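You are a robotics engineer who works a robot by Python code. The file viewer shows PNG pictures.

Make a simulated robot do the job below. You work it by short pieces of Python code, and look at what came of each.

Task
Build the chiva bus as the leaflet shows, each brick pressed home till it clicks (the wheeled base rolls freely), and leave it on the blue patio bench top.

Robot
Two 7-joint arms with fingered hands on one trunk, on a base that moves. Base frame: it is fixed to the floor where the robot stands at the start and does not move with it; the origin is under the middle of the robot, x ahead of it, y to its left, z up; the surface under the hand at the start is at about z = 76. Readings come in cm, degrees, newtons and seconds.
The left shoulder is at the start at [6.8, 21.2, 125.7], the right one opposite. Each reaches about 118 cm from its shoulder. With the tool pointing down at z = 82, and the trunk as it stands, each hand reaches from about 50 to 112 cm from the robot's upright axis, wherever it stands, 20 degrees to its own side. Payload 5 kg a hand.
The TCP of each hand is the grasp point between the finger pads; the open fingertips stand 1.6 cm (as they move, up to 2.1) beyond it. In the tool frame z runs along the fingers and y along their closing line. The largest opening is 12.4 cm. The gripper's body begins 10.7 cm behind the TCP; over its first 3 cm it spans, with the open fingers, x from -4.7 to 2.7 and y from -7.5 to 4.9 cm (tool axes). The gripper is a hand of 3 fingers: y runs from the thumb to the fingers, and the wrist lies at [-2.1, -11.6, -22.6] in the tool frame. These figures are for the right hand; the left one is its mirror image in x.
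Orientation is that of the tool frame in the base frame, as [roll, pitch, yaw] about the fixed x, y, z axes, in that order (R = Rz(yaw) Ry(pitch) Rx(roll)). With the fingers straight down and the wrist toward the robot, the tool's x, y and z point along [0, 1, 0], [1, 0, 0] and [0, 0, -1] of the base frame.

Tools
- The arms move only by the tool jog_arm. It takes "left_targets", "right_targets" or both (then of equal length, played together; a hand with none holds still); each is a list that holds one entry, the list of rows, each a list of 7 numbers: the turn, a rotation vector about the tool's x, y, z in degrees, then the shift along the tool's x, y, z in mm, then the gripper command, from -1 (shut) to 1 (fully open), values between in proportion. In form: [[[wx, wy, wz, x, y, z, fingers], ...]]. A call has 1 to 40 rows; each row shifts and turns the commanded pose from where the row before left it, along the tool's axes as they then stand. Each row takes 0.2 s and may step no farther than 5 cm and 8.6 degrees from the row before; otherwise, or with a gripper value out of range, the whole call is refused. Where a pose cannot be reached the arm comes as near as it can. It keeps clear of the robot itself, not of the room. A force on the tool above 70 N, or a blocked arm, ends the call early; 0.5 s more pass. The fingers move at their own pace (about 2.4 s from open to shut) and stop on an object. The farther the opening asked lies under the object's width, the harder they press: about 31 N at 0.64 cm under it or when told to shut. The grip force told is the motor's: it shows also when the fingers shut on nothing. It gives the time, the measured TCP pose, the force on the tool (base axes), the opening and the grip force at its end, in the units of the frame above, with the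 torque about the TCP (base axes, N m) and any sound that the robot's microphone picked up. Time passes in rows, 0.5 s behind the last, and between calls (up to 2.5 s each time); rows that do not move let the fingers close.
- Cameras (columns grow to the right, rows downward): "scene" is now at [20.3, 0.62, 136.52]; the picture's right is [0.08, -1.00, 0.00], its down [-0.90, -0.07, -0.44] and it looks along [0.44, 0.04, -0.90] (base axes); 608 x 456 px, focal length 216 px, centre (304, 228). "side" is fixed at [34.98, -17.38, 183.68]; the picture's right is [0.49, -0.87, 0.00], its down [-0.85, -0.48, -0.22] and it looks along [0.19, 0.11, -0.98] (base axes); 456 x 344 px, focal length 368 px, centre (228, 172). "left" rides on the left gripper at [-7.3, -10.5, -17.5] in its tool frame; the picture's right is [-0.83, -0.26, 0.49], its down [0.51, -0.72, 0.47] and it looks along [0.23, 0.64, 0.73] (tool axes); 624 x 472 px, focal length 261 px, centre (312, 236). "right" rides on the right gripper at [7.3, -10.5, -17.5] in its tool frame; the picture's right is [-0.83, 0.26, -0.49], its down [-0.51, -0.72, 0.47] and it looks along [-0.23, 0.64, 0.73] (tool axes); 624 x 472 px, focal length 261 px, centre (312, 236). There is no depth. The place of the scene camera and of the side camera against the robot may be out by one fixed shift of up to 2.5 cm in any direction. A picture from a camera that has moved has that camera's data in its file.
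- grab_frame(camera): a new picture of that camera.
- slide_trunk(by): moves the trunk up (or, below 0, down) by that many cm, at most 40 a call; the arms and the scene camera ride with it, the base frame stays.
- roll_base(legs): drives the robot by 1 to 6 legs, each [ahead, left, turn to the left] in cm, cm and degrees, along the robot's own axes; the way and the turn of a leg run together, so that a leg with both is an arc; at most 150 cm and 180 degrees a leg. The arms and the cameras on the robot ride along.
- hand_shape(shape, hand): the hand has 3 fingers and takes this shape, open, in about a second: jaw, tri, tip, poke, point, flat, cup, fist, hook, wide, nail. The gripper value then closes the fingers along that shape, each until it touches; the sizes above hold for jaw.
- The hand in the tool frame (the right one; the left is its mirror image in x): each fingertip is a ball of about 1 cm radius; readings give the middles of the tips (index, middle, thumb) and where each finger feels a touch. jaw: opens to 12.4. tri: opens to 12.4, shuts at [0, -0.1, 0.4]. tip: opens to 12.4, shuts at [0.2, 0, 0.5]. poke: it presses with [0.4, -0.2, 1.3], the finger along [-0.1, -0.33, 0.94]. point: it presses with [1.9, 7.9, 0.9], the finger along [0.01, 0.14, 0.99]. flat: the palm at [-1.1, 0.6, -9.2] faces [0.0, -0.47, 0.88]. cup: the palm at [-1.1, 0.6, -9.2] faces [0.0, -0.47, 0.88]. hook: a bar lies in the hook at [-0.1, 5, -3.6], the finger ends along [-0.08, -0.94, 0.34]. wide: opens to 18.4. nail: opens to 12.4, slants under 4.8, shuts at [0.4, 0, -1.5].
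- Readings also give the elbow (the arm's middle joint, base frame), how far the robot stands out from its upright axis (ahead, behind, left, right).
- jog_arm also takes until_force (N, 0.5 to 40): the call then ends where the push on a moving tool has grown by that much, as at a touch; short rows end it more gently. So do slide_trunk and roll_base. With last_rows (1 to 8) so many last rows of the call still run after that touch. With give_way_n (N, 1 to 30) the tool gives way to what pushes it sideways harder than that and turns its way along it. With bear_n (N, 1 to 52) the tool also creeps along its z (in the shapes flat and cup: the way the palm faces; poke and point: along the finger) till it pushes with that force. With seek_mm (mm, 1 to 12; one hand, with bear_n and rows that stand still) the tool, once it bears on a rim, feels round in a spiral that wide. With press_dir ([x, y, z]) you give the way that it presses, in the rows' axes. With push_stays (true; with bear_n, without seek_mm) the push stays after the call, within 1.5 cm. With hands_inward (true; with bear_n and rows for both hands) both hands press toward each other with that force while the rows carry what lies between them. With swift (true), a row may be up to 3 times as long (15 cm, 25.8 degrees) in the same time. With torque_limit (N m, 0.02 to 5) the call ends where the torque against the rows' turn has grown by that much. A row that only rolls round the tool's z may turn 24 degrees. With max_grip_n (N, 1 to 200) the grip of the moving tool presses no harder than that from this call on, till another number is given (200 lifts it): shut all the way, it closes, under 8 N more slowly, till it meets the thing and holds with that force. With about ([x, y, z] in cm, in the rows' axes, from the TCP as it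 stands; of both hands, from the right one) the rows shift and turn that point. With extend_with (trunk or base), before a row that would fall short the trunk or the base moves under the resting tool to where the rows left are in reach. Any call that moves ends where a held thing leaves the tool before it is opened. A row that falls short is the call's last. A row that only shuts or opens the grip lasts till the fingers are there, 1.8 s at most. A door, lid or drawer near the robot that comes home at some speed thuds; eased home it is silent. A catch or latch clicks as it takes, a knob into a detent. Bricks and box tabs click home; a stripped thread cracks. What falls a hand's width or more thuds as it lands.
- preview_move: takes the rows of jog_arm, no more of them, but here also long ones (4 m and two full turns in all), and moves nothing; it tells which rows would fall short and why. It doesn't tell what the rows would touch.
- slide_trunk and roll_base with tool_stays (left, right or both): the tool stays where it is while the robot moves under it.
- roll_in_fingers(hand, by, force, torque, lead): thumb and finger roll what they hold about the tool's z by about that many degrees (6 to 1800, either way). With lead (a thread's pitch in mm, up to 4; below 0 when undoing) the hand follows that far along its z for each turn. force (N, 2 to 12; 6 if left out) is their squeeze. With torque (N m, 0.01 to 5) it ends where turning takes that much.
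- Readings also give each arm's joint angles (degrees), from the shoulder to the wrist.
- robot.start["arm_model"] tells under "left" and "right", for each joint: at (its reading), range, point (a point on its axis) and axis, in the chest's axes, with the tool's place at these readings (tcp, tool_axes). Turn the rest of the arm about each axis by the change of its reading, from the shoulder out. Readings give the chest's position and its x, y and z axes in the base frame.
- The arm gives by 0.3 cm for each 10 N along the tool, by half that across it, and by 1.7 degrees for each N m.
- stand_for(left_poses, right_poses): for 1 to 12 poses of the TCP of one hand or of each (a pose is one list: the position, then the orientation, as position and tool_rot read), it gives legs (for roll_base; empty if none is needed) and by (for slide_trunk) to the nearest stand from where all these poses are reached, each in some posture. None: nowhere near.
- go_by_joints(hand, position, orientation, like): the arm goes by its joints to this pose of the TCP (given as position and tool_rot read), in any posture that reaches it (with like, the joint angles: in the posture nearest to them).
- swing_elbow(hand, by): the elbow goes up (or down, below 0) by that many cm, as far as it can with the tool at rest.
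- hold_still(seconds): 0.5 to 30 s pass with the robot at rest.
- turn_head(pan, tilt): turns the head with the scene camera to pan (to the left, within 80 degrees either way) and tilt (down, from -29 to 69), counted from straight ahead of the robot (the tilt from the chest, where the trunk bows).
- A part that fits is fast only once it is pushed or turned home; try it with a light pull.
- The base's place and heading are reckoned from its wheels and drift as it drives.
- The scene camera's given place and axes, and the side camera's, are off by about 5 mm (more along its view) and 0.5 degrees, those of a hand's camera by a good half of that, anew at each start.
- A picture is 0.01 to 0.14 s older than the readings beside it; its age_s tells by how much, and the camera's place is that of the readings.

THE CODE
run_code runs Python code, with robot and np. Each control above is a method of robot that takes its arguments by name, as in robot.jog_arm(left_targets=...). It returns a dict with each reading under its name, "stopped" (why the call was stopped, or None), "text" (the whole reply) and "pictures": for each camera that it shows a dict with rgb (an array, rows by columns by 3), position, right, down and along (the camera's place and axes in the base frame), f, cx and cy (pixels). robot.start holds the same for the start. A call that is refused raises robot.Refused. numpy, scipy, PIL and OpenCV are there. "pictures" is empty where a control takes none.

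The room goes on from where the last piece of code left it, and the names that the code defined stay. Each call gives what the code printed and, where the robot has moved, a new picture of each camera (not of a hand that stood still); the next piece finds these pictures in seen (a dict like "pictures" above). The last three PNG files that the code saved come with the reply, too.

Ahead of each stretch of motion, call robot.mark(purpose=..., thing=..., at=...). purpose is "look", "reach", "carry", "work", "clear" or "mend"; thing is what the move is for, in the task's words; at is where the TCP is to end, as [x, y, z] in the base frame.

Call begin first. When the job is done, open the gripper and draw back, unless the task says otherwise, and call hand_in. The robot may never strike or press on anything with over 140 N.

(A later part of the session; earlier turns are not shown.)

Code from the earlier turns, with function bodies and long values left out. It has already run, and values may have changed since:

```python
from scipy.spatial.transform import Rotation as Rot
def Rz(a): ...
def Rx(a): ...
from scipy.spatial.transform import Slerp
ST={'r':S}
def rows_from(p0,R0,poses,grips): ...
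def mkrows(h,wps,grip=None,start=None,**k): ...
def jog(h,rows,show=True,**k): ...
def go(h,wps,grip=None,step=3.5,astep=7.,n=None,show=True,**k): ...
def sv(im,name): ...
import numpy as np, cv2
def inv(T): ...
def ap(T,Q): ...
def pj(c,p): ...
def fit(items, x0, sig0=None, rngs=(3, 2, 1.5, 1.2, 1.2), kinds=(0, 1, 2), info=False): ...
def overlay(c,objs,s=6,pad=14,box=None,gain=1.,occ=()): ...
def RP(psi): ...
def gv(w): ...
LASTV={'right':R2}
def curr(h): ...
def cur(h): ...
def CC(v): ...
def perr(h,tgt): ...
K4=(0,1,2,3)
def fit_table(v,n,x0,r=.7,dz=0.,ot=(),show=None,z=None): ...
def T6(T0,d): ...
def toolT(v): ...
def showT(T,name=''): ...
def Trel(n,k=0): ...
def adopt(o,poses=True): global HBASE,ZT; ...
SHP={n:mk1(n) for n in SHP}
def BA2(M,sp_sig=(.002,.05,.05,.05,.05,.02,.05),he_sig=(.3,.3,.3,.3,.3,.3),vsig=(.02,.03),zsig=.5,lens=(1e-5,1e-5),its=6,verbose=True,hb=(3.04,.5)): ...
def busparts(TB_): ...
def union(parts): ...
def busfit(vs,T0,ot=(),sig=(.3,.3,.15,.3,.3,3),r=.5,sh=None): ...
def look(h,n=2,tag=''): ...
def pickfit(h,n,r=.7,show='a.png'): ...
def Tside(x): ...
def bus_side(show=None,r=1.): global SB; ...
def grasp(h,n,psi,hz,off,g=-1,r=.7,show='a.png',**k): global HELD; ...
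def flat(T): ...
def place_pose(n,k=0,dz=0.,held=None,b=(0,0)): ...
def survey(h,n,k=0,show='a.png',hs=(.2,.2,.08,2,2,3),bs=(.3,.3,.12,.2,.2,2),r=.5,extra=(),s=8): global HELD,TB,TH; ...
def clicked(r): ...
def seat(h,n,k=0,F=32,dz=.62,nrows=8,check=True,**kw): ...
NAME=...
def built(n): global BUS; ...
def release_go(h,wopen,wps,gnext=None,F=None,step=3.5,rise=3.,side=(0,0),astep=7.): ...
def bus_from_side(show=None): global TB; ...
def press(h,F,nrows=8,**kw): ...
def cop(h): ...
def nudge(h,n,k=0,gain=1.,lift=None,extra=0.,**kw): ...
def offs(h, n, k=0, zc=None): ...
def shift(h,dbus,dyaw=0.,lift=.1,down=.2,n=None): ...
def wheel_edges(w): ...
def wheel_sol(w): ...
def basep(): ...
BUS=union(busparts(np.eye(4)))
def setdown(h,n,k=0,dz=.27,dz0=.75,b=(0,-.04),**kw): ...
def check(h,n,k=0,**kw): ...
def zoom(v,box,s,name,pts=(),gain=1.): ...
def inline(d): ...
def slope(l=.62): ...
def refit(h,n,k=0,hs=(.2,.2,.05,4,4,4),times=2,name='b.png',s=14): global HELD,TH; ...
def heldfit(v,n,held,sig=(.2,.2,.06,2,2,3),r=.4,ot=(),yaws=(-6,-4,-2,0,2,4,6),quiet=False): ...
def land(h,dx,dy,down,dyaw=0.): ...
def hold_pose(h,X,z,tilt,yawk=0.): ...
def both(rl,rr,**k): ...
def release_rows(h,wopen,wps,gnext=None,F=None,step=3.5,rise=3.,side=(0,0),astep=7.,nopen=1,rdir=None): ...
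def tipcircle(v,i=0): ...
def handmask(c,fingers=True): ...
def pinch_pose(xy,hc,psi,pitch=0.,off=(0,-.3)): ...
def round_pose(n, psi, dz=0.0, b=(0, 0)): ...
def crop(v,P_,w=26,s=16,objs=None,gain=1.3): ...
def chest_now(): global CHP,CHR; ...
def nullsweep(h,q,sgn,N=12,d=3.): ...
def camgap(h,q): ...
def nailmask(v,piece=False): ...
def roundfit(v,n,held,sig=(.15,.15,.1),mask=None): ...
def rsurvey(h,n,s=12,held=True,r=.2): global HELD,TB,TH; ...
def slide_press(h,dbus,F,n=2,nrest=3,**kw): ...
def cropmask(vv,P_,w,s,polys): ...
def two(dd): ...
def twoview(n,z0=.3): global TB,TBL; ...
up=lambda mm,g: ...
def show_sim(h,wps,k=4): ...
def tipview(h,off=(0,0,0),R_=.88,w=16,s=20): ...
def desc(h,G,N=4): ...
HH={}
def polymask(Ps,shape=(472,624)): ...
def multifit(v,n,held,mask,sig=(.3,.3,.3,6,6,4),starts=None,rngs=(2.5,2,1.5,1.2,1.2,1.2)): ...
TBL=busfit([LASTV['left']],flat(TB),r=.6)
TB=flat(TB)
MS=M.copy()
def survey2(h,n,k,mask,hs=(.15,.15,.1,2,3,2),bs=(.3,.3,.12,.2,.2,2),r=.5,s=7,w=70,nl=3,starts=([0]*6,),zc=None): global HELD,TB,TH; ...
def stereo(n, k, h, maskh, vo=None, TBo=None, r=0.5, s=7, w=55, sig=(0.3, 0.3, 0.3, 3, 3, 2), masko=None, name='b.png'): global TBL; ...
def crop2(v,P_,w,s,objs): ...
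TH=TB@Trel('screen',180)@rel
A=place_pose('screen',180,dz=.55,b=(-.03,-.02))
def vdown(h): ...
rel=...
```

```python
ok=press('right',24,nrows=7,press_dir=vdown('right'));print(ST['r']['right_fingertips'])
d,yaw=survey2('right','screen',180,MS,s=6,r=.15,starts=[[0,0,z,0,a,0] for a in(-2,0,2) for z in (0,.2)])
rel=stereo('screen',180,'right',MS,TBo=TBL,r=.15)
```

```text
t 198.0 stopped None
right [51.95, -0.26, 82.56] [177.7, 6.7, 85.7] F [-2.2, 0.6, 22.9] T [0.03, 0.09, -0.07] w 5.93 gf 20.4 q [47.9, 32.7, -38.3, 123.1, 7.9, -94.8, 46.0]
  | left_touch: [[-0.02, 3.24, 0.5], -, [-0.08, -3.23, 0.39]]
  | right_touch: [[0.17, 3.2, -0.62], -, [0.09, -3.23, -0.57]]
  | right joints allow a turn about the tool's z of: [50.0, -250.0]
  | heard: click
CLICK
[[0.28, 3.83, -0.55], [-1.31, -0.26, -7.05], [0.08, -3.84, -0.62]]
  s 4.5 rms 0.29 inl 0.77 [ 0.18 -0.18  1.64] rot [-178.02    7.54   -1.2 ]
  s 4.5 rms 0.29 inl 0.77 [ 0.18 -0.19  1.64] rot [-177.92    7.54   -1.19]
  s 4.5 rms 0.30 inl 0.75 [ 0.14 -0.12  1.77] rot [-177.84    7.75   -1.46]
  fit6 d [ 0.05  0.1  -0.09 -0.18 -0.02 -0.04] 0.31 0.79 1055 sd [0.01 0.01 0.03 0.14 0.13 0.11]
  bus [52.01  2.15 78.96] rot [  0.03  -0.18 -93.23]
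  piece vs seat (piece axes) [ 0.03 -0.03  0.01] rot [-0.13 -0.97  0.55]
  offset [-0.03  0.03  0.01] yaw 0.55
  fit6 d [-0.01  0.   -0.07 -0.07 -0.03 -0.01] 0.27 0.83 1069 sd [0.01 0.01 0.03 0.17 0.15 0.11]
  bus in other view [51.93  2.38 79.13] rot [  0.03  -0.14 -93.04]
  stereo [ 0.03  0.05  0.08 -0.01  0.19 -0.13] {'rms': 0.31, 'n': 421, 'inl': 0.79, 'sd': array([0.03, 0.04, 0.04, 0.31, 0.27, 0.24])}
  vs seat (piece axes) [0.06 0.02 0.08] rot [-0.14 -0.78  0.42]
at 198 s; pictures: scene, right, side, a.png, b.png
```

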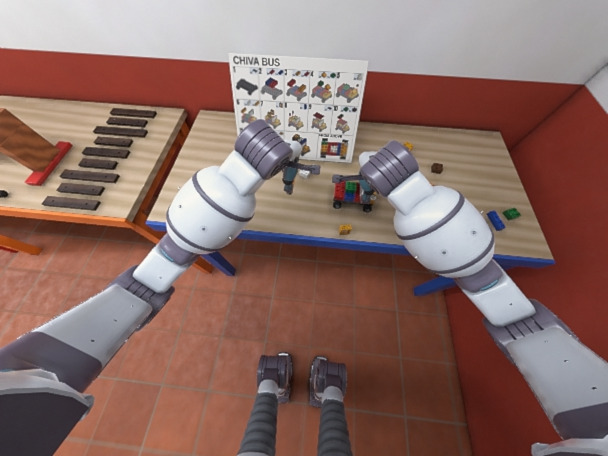

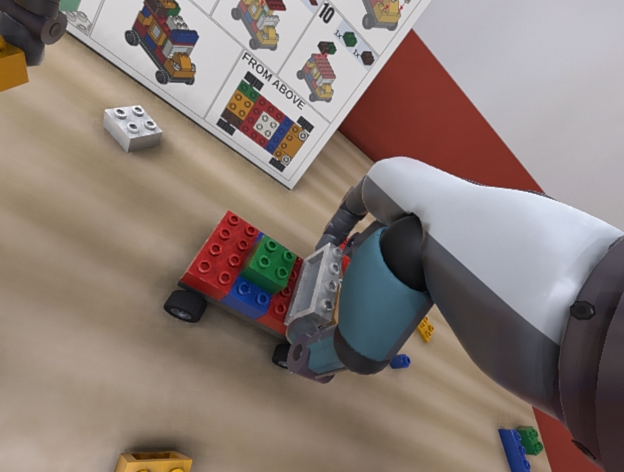

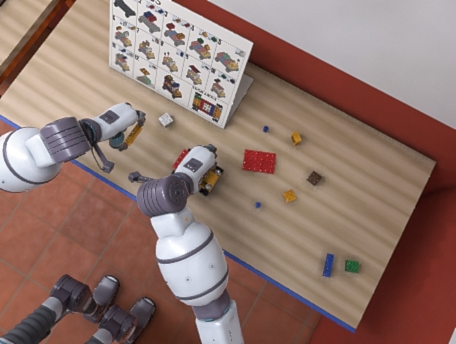

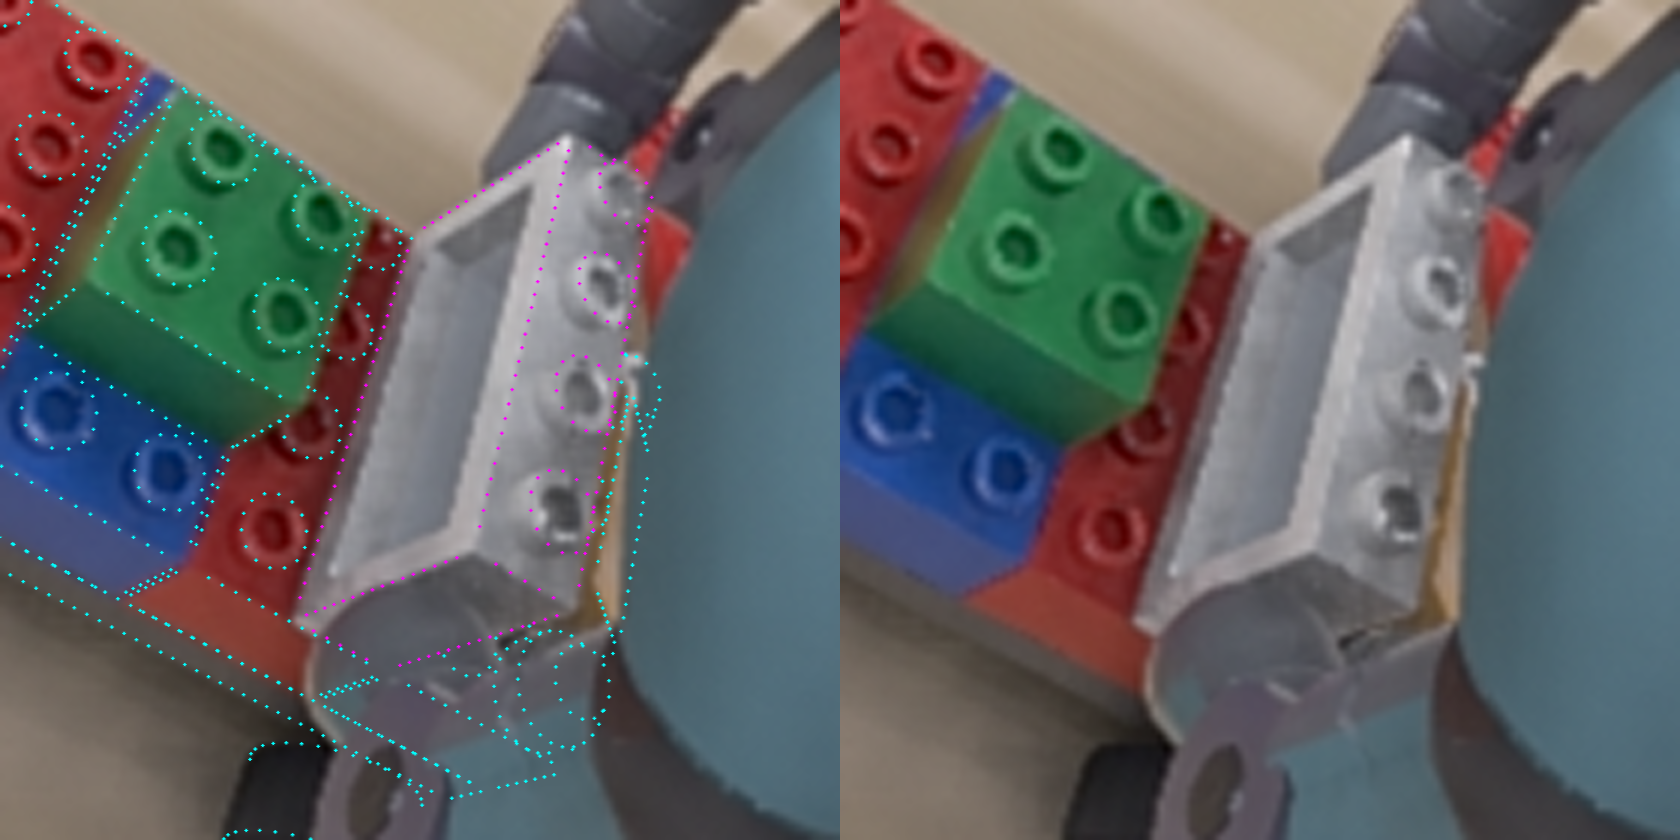

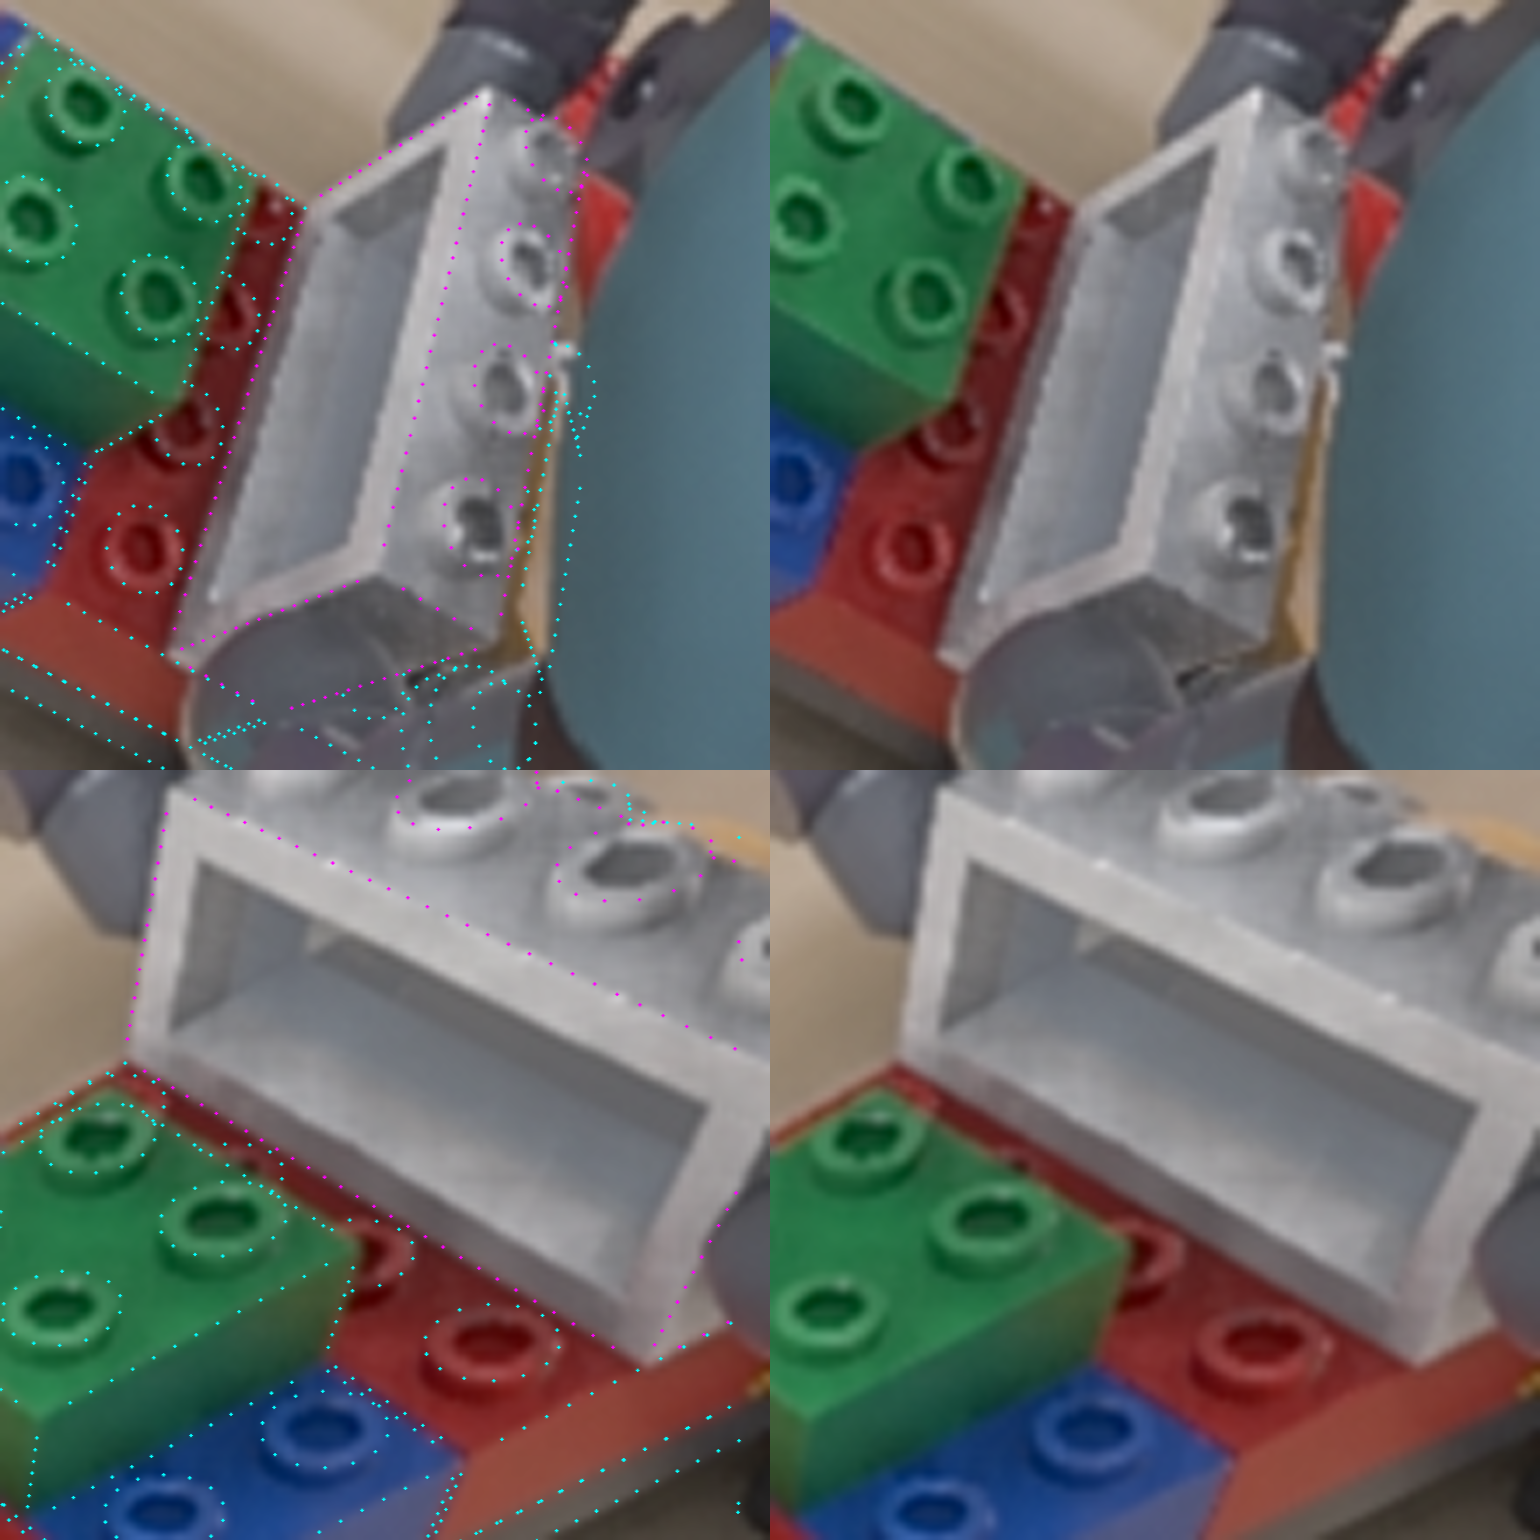

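```python
built('screen');TBR=flat(TB).copy()
v=look('left',n=3,tag='yel14 wait');Ty=heldfit(v,'yel14',HH['left'],r=.25);HH['left']=inv(toolT(v))@Ty;showT(HH['left'],'yel14 in hand')
sv(crop(v,ap(Ty,[0,0,1]),w=50,s=7,objs=[(SHP['yel14'],Ty)]),'a.png')
TB=flat(TBL);TB[2,3]=79.18;HELD=HH['left'];H=place_pose('yel14',0,dz=1.0,b=(-.2,0));print(H[0])
p,R=cur('right');p=p+[0,0,.1];pv=np.array([.12,0,-.45]);c=ap(TBR@Trel('screen'),[0,0,2.3])+[.17,0,.17];print(c,p+R@pv)
Rh=Rz(-3.2)@Rx(42)@RP(0);print(Rh[:,2])
HOLD=(c-Rh@pv,Rh)
sl=Slerp([0,1],Rot.from_matrix([R,Rh]));fr=[.1,.25,.41,.57,.73,.89,1]
ps=[(c-sl(f).as_matrix()@pv,sl(f).as_matrix()) for f in fr];g=gv(7.6)
rr=[[0,0,0,*[float(a) for a in R.T@[0,0,7.5]],-1],[0,0,0,0,0,0,g],[0,0,0,0,0,0,g]]+rows_from(p,R,ps,[g]*7)
pl,Rl=cur('left');wL=[(H[0]+[0,2,1.0],H[1]),H]
rl=[[0,0,0,0,0,0,-1]]*5+mkrows('left',wL,step=2.5)
n=max(len(rl),len(rr));rr+=[[0,0,0,0,0,0,g]]*(n-len(rr));print(n)
print(robot.preview_move(left_targets=[rl],right_targets=[rr])['text'])
show_sim('right',ps,4);
```

```text
held d [ 0.02 -0.01  0.01 -0.14 -0.95 -0.1 ] 0.2 0.98 132
  yel14 in hand [0.08 0.01 2.17] rot [-178.71   -0.2  -179.25]
[52.27  8.1  84.27]
[52.04 -0.25 83.35] [52.02 -0.03 83.07]
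[ 0.04  0.67 -0.74]
12
every row is in reach
left fingertips at the last pose, as now bent (base frame): [[56.2, 7.8, 83.5], [52.3, 9.3, 91.3], [48.5, 8.1, 83.9]]
right fingertips at the last pose, as now bent (base frame): [[55.9, -0.5, 83.0], [51.5, -5.8, 87.0], [48.2, -0.3, 83.1]]
[ 47.  33. -36. 124.  10. -93.  47.] 0.0 elb [ 12.7 -31.2  88.6] wr [ 39.7  -0.2 104.9] 9.3
[ 39.  36. -25. 124.  25. -77.  49.] 0.0 elb [  7.3 -33.7  88.1] wr [ 39.5  -7.6 103.8] 8.5
[ 31.  37. -17. 121.  41. -61.  48.] 0.0 elb [  2.4 -34.8  87.7] wr [ 39.5 -14.  100.1] 8.4
[ 29.  37. -14. 119.  48. -55.  45.] 0.0 elb [  1.  -35.   87.5] wr [ 39.6 -16.   98.3] 8.5
at 198 s; pictures: scene, side, a.png
```

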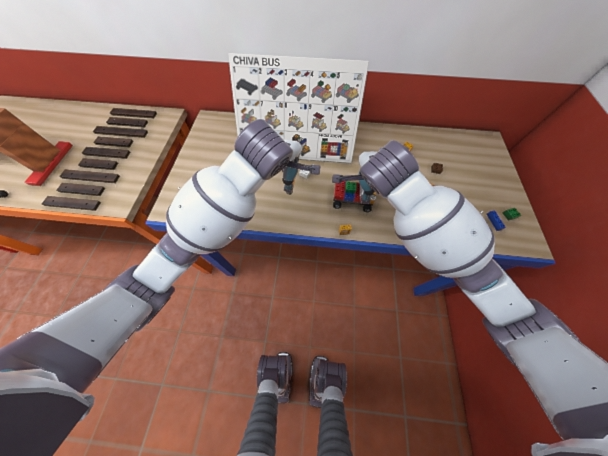

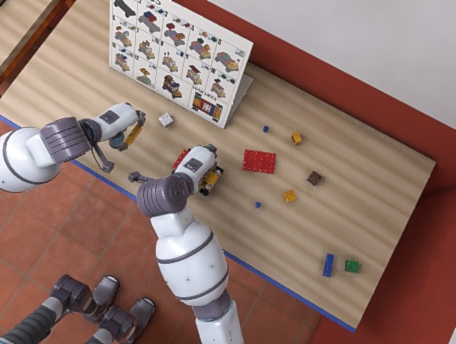

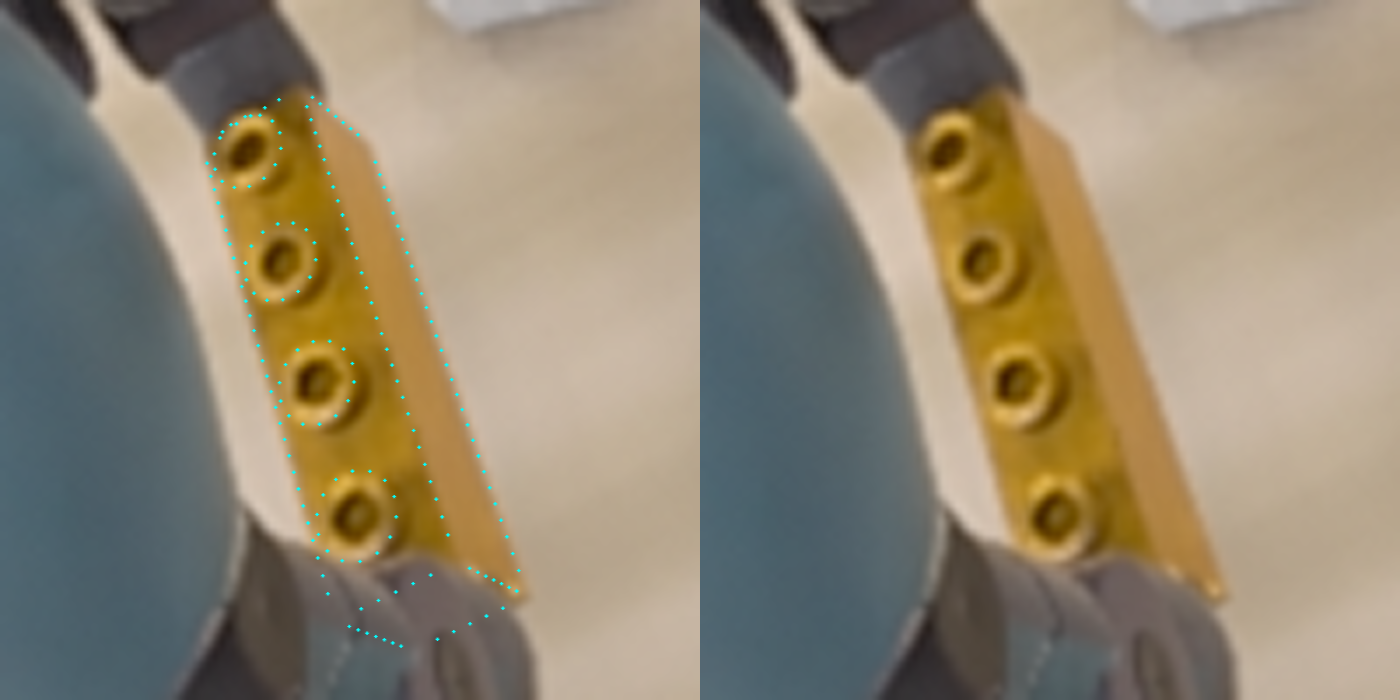

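```python
robot.mark(purpose='carry',thing=NAME['yel14'],at=[float(a) for a in H[0]])
r=both(rl,rr);perr('right',HOLD);perr('left',H)
robot.mark(purpose='reach',thing='chiva bus (steady it by the windscreen)',at=[float(a) for a in HOLD[0]])
p,R=cur('right');rows=rows_from(p,R,[(HOLD[0]+[0,.05,-.05],HOLD[1])],[-1])+[[0,0,0,0,0,0,-1]]
r=jog('right',rows,max_grip_n=8)
v=look('left',n=3,tag='yel14 over');MY=handmask(v,False)
d,yaw=survey2('left','yel14',0,MY,s=6,r=.4)
```

```text
t 201.8 stopped None
left [52.41, 7.95, 84.27] [-178.7, 0.1, 87.8] F [0.0, -0.1, -0.2] T [0.01, 0.02, -0.01] w 5.61 gf 20.5 q [55.3, 12.5, -46.8, 114.2, 5.3, -99.9, 47.1]
right [52.08, -0.24, 82.65] [-179.5, -41.3, 86.5] F [0.7, 0.2, -0.4] T [-0.01, 0.05, 0.0] w 7.59 gf 0.1 q [29.4, 37.2, -14.5, 118.3, 47.9, -55.3, 45.4]
  | left_touch: [[-0.03, 3.11, 0.48], -, [-0.03, -3.19, 0.42]]
  | left joints allow a turn about the tool's z of: [240.0, -30.0]
  | right joints allow a turn about the tool's z of: [130.0, -210.0]
  pose [52.08 -0.24 82.65] err [ 0.02 -0.2  -0.28] rot err [-0.68  0.41  0.03]
  pose [52.41  7.95 84.27] err [ 0.14 -0.15 -0.  ] rot err [0.09 0.   0.09]
t 202.7 stopped None
right [51.97, 0.13, 82.9] [-179.9, -42.4, 86.8] F [-0.9, 0.5, 0.0] T [0.03, -0.02, 0.01] w 6.07 gf 7.8 q [29.2, 37.0, -14.3, 118.4, 48.5, -54.6, 45.2]
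  | left_touch: [[0.04, 3.14, 0.51], -, [-0.13, -3.2, 0.42]]
  | right_touch: [[0.13, 3.16, -0.39], -, [0.07, -3.22, -0.57]]
  | right joints allow a turn about the tool's z of: [130.0, -210.0]
  s 4.5 rms 0.24 inl 0.94 [-0.    0.01  2.19] rot [-178.91    0.81  179.86]
  fit6 d [-0.07  0.02  0.12  0.02  0.34  0.65] 0.34 0.65 1554 sd [0.01 0.01 0.03 0.12 0.12 0.09]
  bus [52.03  2.   79.3 ] rot [ -0.34   0.   -92.39]
  piece vs seat (piece axes) [-0.39  0.07  0.93] rot [ 0.09 -0.92  0.3 ]
  offset [-0.39  0.07  0.93] yaw 0.30
at 203 s; pictures: scene, right, left, side, a.png
```

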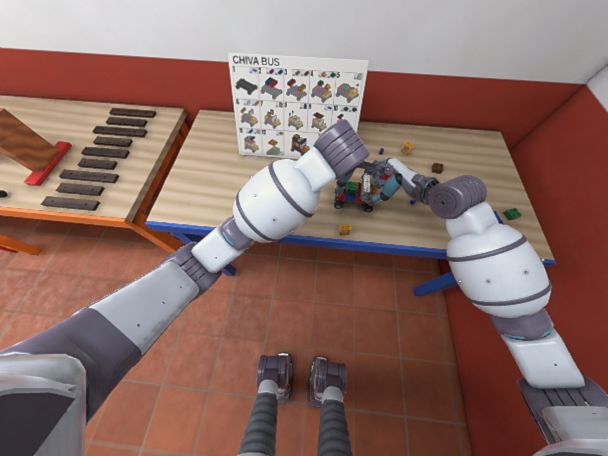

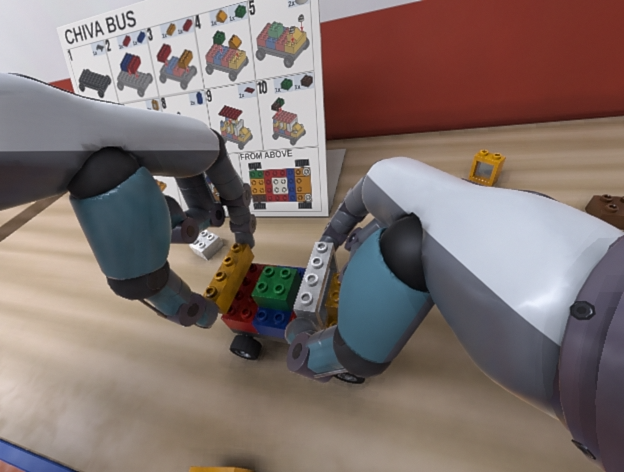

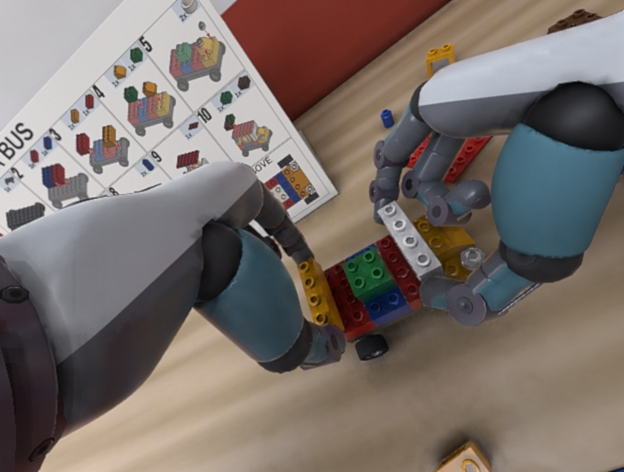

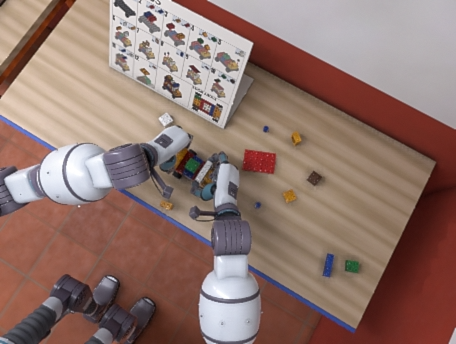

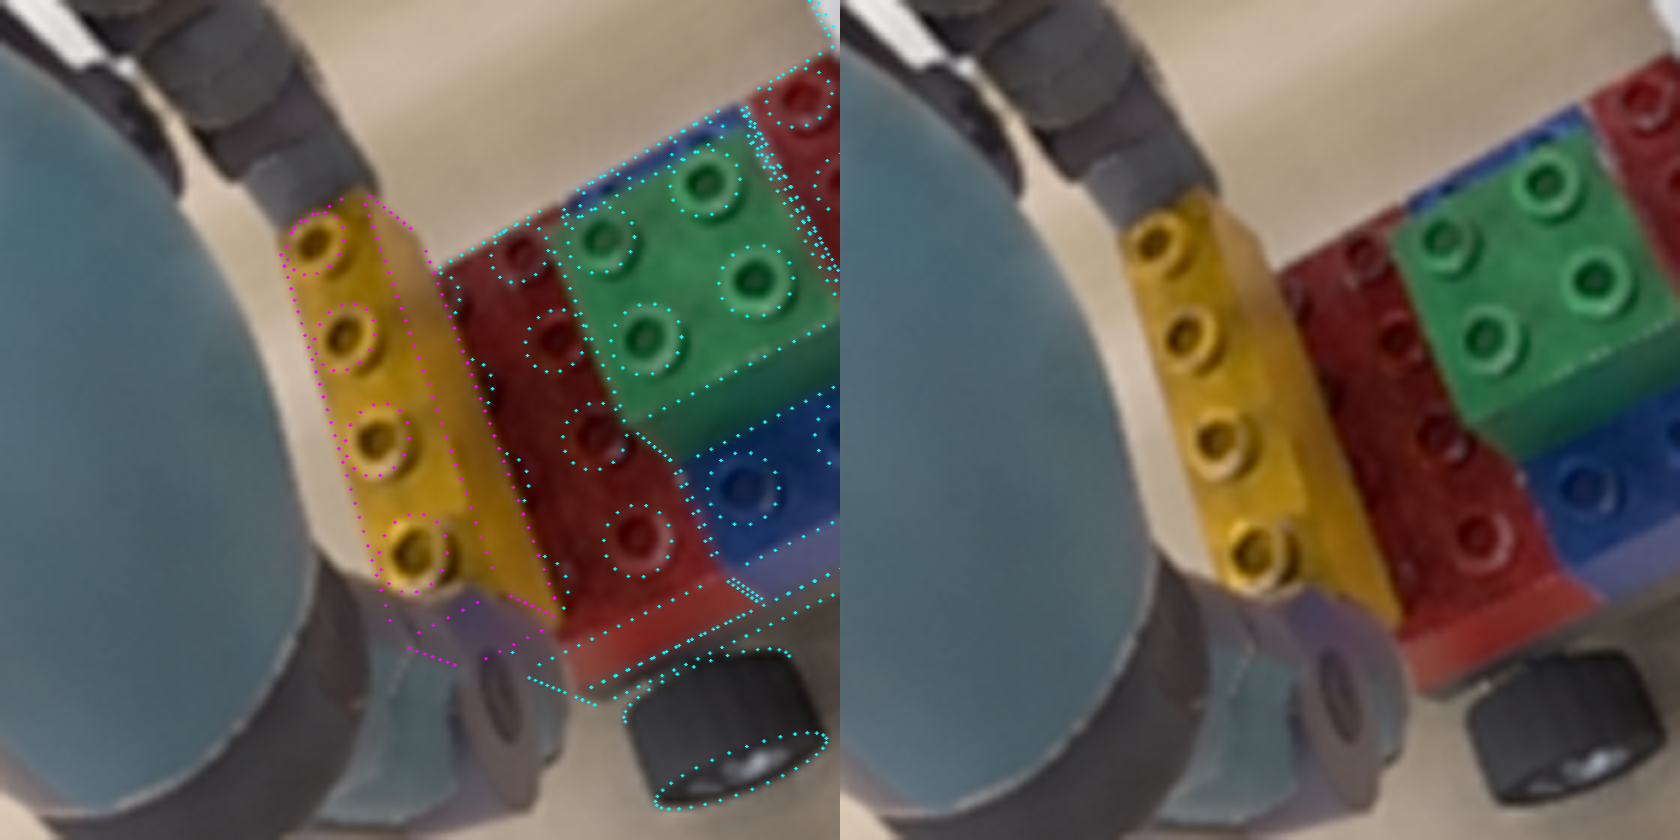

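```python
vL=LASTV['left']
MR_inL=polymask([[(372,222),(380,140),(410,85),(624,0),(624,320),(470,330),(420,305),(418,278),(440,272),(470,268),(490,215),(450,228),(405,200)]])
vL['mask']=np.maximum(vL['mask'],MR_inL)
T_=busfit([vL],TB,[(SHP['yel14'],TH)],sig=(.3,.3,.3,2,2,2),r=.1);showT(T_,'free tilt, left');TB=T_
vR=look('right',n=3,tag='hold');vR['mask']=np.maximum(vR['mask'],MS)
T2=busfit([vR],TBR,[(SHP['yel14'],TBR@inv(TB)@TH)],sig=(.3,.3,.3,2,2,2),r=.4);showT(T2,'free tilt, right')
TBk=TB.copy()
def stereo(n,k,h,maskh,vo=None,TBo=None,r=.5,s=7,w=55,sig=(.3,.3,.3,3,3,2),masko=None,name='b.png',bs=(.3,.3,.2,.5,.5,2)):
    global TBO
    o='left' if h=='right' else 'right';v=LASTV[h];vo=vo or look(o,n=3,tag=n+' other')
    if masko is not None: vo['mask']=np.maximum(vo['mask'],masko)
    rel=inv(TB@Trel(n,k))@TH;T0=flat(TB) if TBo is None else TBo
    To=busfit([vo],T0,[(SHP[n],T0@Trel(n,k)@rel)],sig=bs,r=r);TBO=To;showT(To,'bus in other view')
    m=v['mask'];v['mask']=maskh;c,co=CC(v),CC(vo)
    f=lambda d:[(c,SHP[n],TB@Trel(n,k)@T6(rel,d),[(BUS,TB)]),(co,SHP[n],To@Trel(n,k)@T6(rel,d),[(BUS,To)])]
    d,st=fit(f,np.zeros(6),sig,rngs=(2.5,2,1.5,1.5,1.2,1.2,1.2),kinds=K4);v['mask']=m
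    r2=T6(rel,d);print('  stereo',d,st['rms'],st['inl'],st['sd']);showT(r2,'vs seat (piece axes)');print('  bus axes offset',Rz(k)@r2[:3,3])
    o_=f(d)
    sv(np.vstack([crop2(v,ap(o_[0][2],[0,0,SHP[n].dim[2]/2]),w=w,s=s,objs=[(BUS,TB),(SHP[n],o_[0][2])]),crop2(vo,ap(o_[1][2],[0,0,SHP[n].dim[2]/2]),w=w,s=s,objs=[(BUS,To),(SHP[n],o_[1][2])])]),name)
    return r2
rel=stereo('yel14',0,'left',MY,vo=vR,TBo=T2,r=.1)
```

```text
fit6 d [ 0.    0.01 -0.01 -0.2   0.44 -0.24] 0.32 0.75 1184 sd [0.01 0.01 0.03 0.17 0.15 0.11]
  free tilt, left [52.01  1.99 79.29] rot [ -0.77  -0.22 -92.63]
  fit6 d [-0.05 -0.06  0.09 -0.05  0.89  0.56] 0.28 0.81 835 sd [0.02 0.03 0.04 0.15 0.16 0.13]
  free tilt, right [51.96  1.93 79.05] rot [ -0.88  -0.1  -92.67]
  fit6 d [ 0.02  0.02  0.01  0.02 -0.02  0.01] 0.28 0.81 813 sd [0.02 0.03 0.04 0.15 0.15 0.13]
  bus in other view [51.95  1.93 79.06] rot [ -0.86  -0.07 -92.66]
  stereo [ 0.07 -0.16  0.23 -0.62  0.17  0.2 ] 0.25 0.83 [0.03 0.03 0.04 0.52 0.6  0.37]
  vs seat (piece axes) [-0.32 -0.12  1.19] rot [-0.1  -0.52  0.74]
  bus axes offset [-0.32 -0.12  1.19]
at 203 s; pictures: b.png
```

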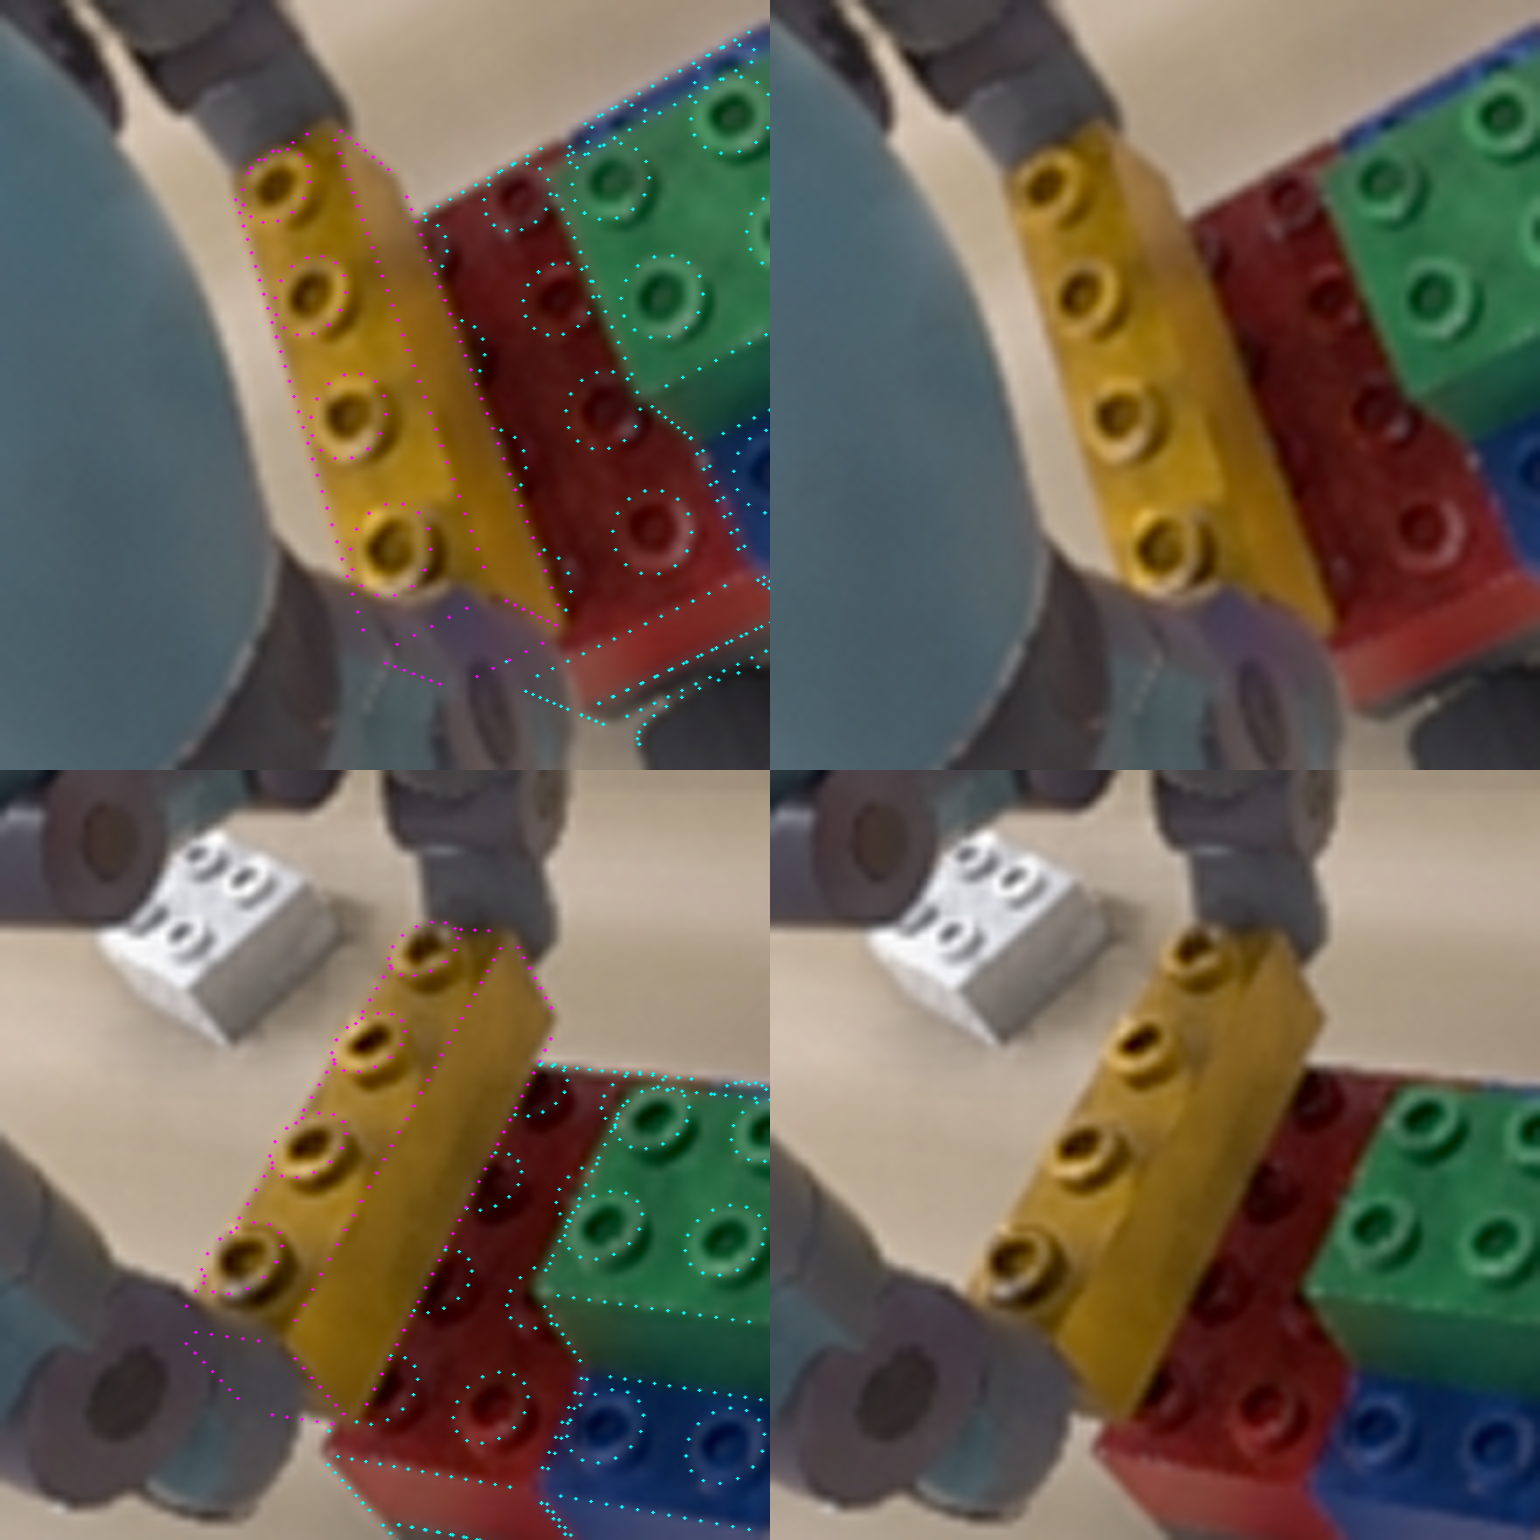

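```python
ZTL=76.1
TH=TB@Trel('yel14',0)@rel;HELD=inv(toolT(vL))@TH;showT(HELD,'held')
TB=flat(TB);TB[2,3]-=.06
A=place_pose('yel14',0,dz=.58,b=(0,-.02));robot.mark(purpose='work',thing=NAME['yel14'],at=[float(a) for a in place_pose('yel14',0)[0]])
p,R=cur('right');rr=rows_from(p,R,[(p-[0,0,.1],R),(p-[0,0,.2],R)],[-1,-1])
r=both(mkrows('left',[A],n=3),rr)
def survey2(h,n,k,mask,hs=(.15,.15,.03,2,3,2),bs=(.3,.3,.12,.5,.5,2),r=.5,s=7,w=70,nl=3,starts=([0]*6,),zc=None,extra=None):
    global TB,HELD,TH
    v=look(h,n=nl,tag=n+' over');TH=multifit(v,n,HELD,mask,sig=hs,starts=starts,rngs=(2,1.5,1.5,1.2,1.2,1.2));HELD=inv(toolT(v))@TH
    v['mask']=cv2.dilate(np.maximum(v['mask'],mask),np.ones((3,3),np.uint8))
    if extra is not None: v['mask']=np.maximum(v['mask'],extra)
    TB=busfit([v],flat(TB),[(SHP[n],TH)],sig=bs,r=r);showT(TB,'bus')
    showT(inv(TB@Trel(n,k))@TH,'piece vs seat (piece axes)')
    sv(crop(v,ap(TH,[0,0,.5]),w=w,s=s,objs=[(BUS,TB),(SHP[n],TH)],gain=1.3),'a.png')
    return offs(h,n,k,zc)
d,yaw=survey2('left','yel14',0,MY,s=6,r=.25,extra=MR_inL)
rel=stereo('yel14',0,'left',MY,TBo=flat(TBO),r=.15,masko=MS)
```

```text
held [-0.08 -0.15  1.96] rot [-179.53    0.64  179.65]
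t 204.0 stopped None
left [52.29, 7.55, 83.59] [-179.1, -0.3, 86.8] F [-0.7, 0.7, 0.0] T [0.0, 0.0, -0.02] w 5.61 gf 19.4 q [55.1, 12.5, -47.6, 113.7, 4.7, -98.8, 46.7]
right [52.05, 0.05, 82.82] [179.6, -42.5, 87.1] F [-0.6, -0.1, 3.7] T [0.0, -0.06, 0.02] w 6.14 gf 8.1 q [28.9, 37.0, -14.3, 118.4, 48.4, -54.3, 45.1]
  | left_touch: [[0.03, 3.19, 0.51], -, [-0.1, -3.13, 0.44]]
  | right_touch: [[0.08, 3.15, -0.28], -, [0.05, -3.18, -0.61]]
  | left joints allow a turn about the tool's z of: [240.0, -30.0]
  | right joints allow a turn about the tool's z of: [130.0, -210.0]
  s 4.5 rms 0.20 inl 0.96 [-0.08 -0.15  1.96] rot [-179.82    0.66  179.66]
  fit6 d [-0.01 -0.04  0.04 -0.23 -0.09  0.17] 0.33 0.74 1176 sd [0.01 0.01 0.03 0.15 0.14 0.11]
  bus [51.91  2.02 79.27] rot [  0.1   -0.22 -92.46]
  piece vs seat (piece axes) [ 0.11 -0.04  0.56] rot [-0.83  0.02 -0.32]
  offset [ 0.11 -0.04  0.56] yaw -0.32
  fit6 d [-0.01  0.04 -0.08 -0.07 -0.05 -0.12] 0.28 0.82 744 sd [0.02 0.03 0.04 0.15 0.16 0.14]
  bus in other view [51.95  1.89 78.98] rot [  0.05  -0.06 -92.78]
  stereo [-0.   -0.    0.01  0.38  0.26  0.01] 0.23 0.86 [0.03 0.03 0.04 0.53 0.57 0.36]
  vs seat (piece axes) [ 0.11 -0.04  0.57] rot [-0.45  0.28 -0.31]
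  bus axes offset [ 0.11 -0.04  0.57]
at 204 s; pictures: scene, left, side, a.png, b.png
```

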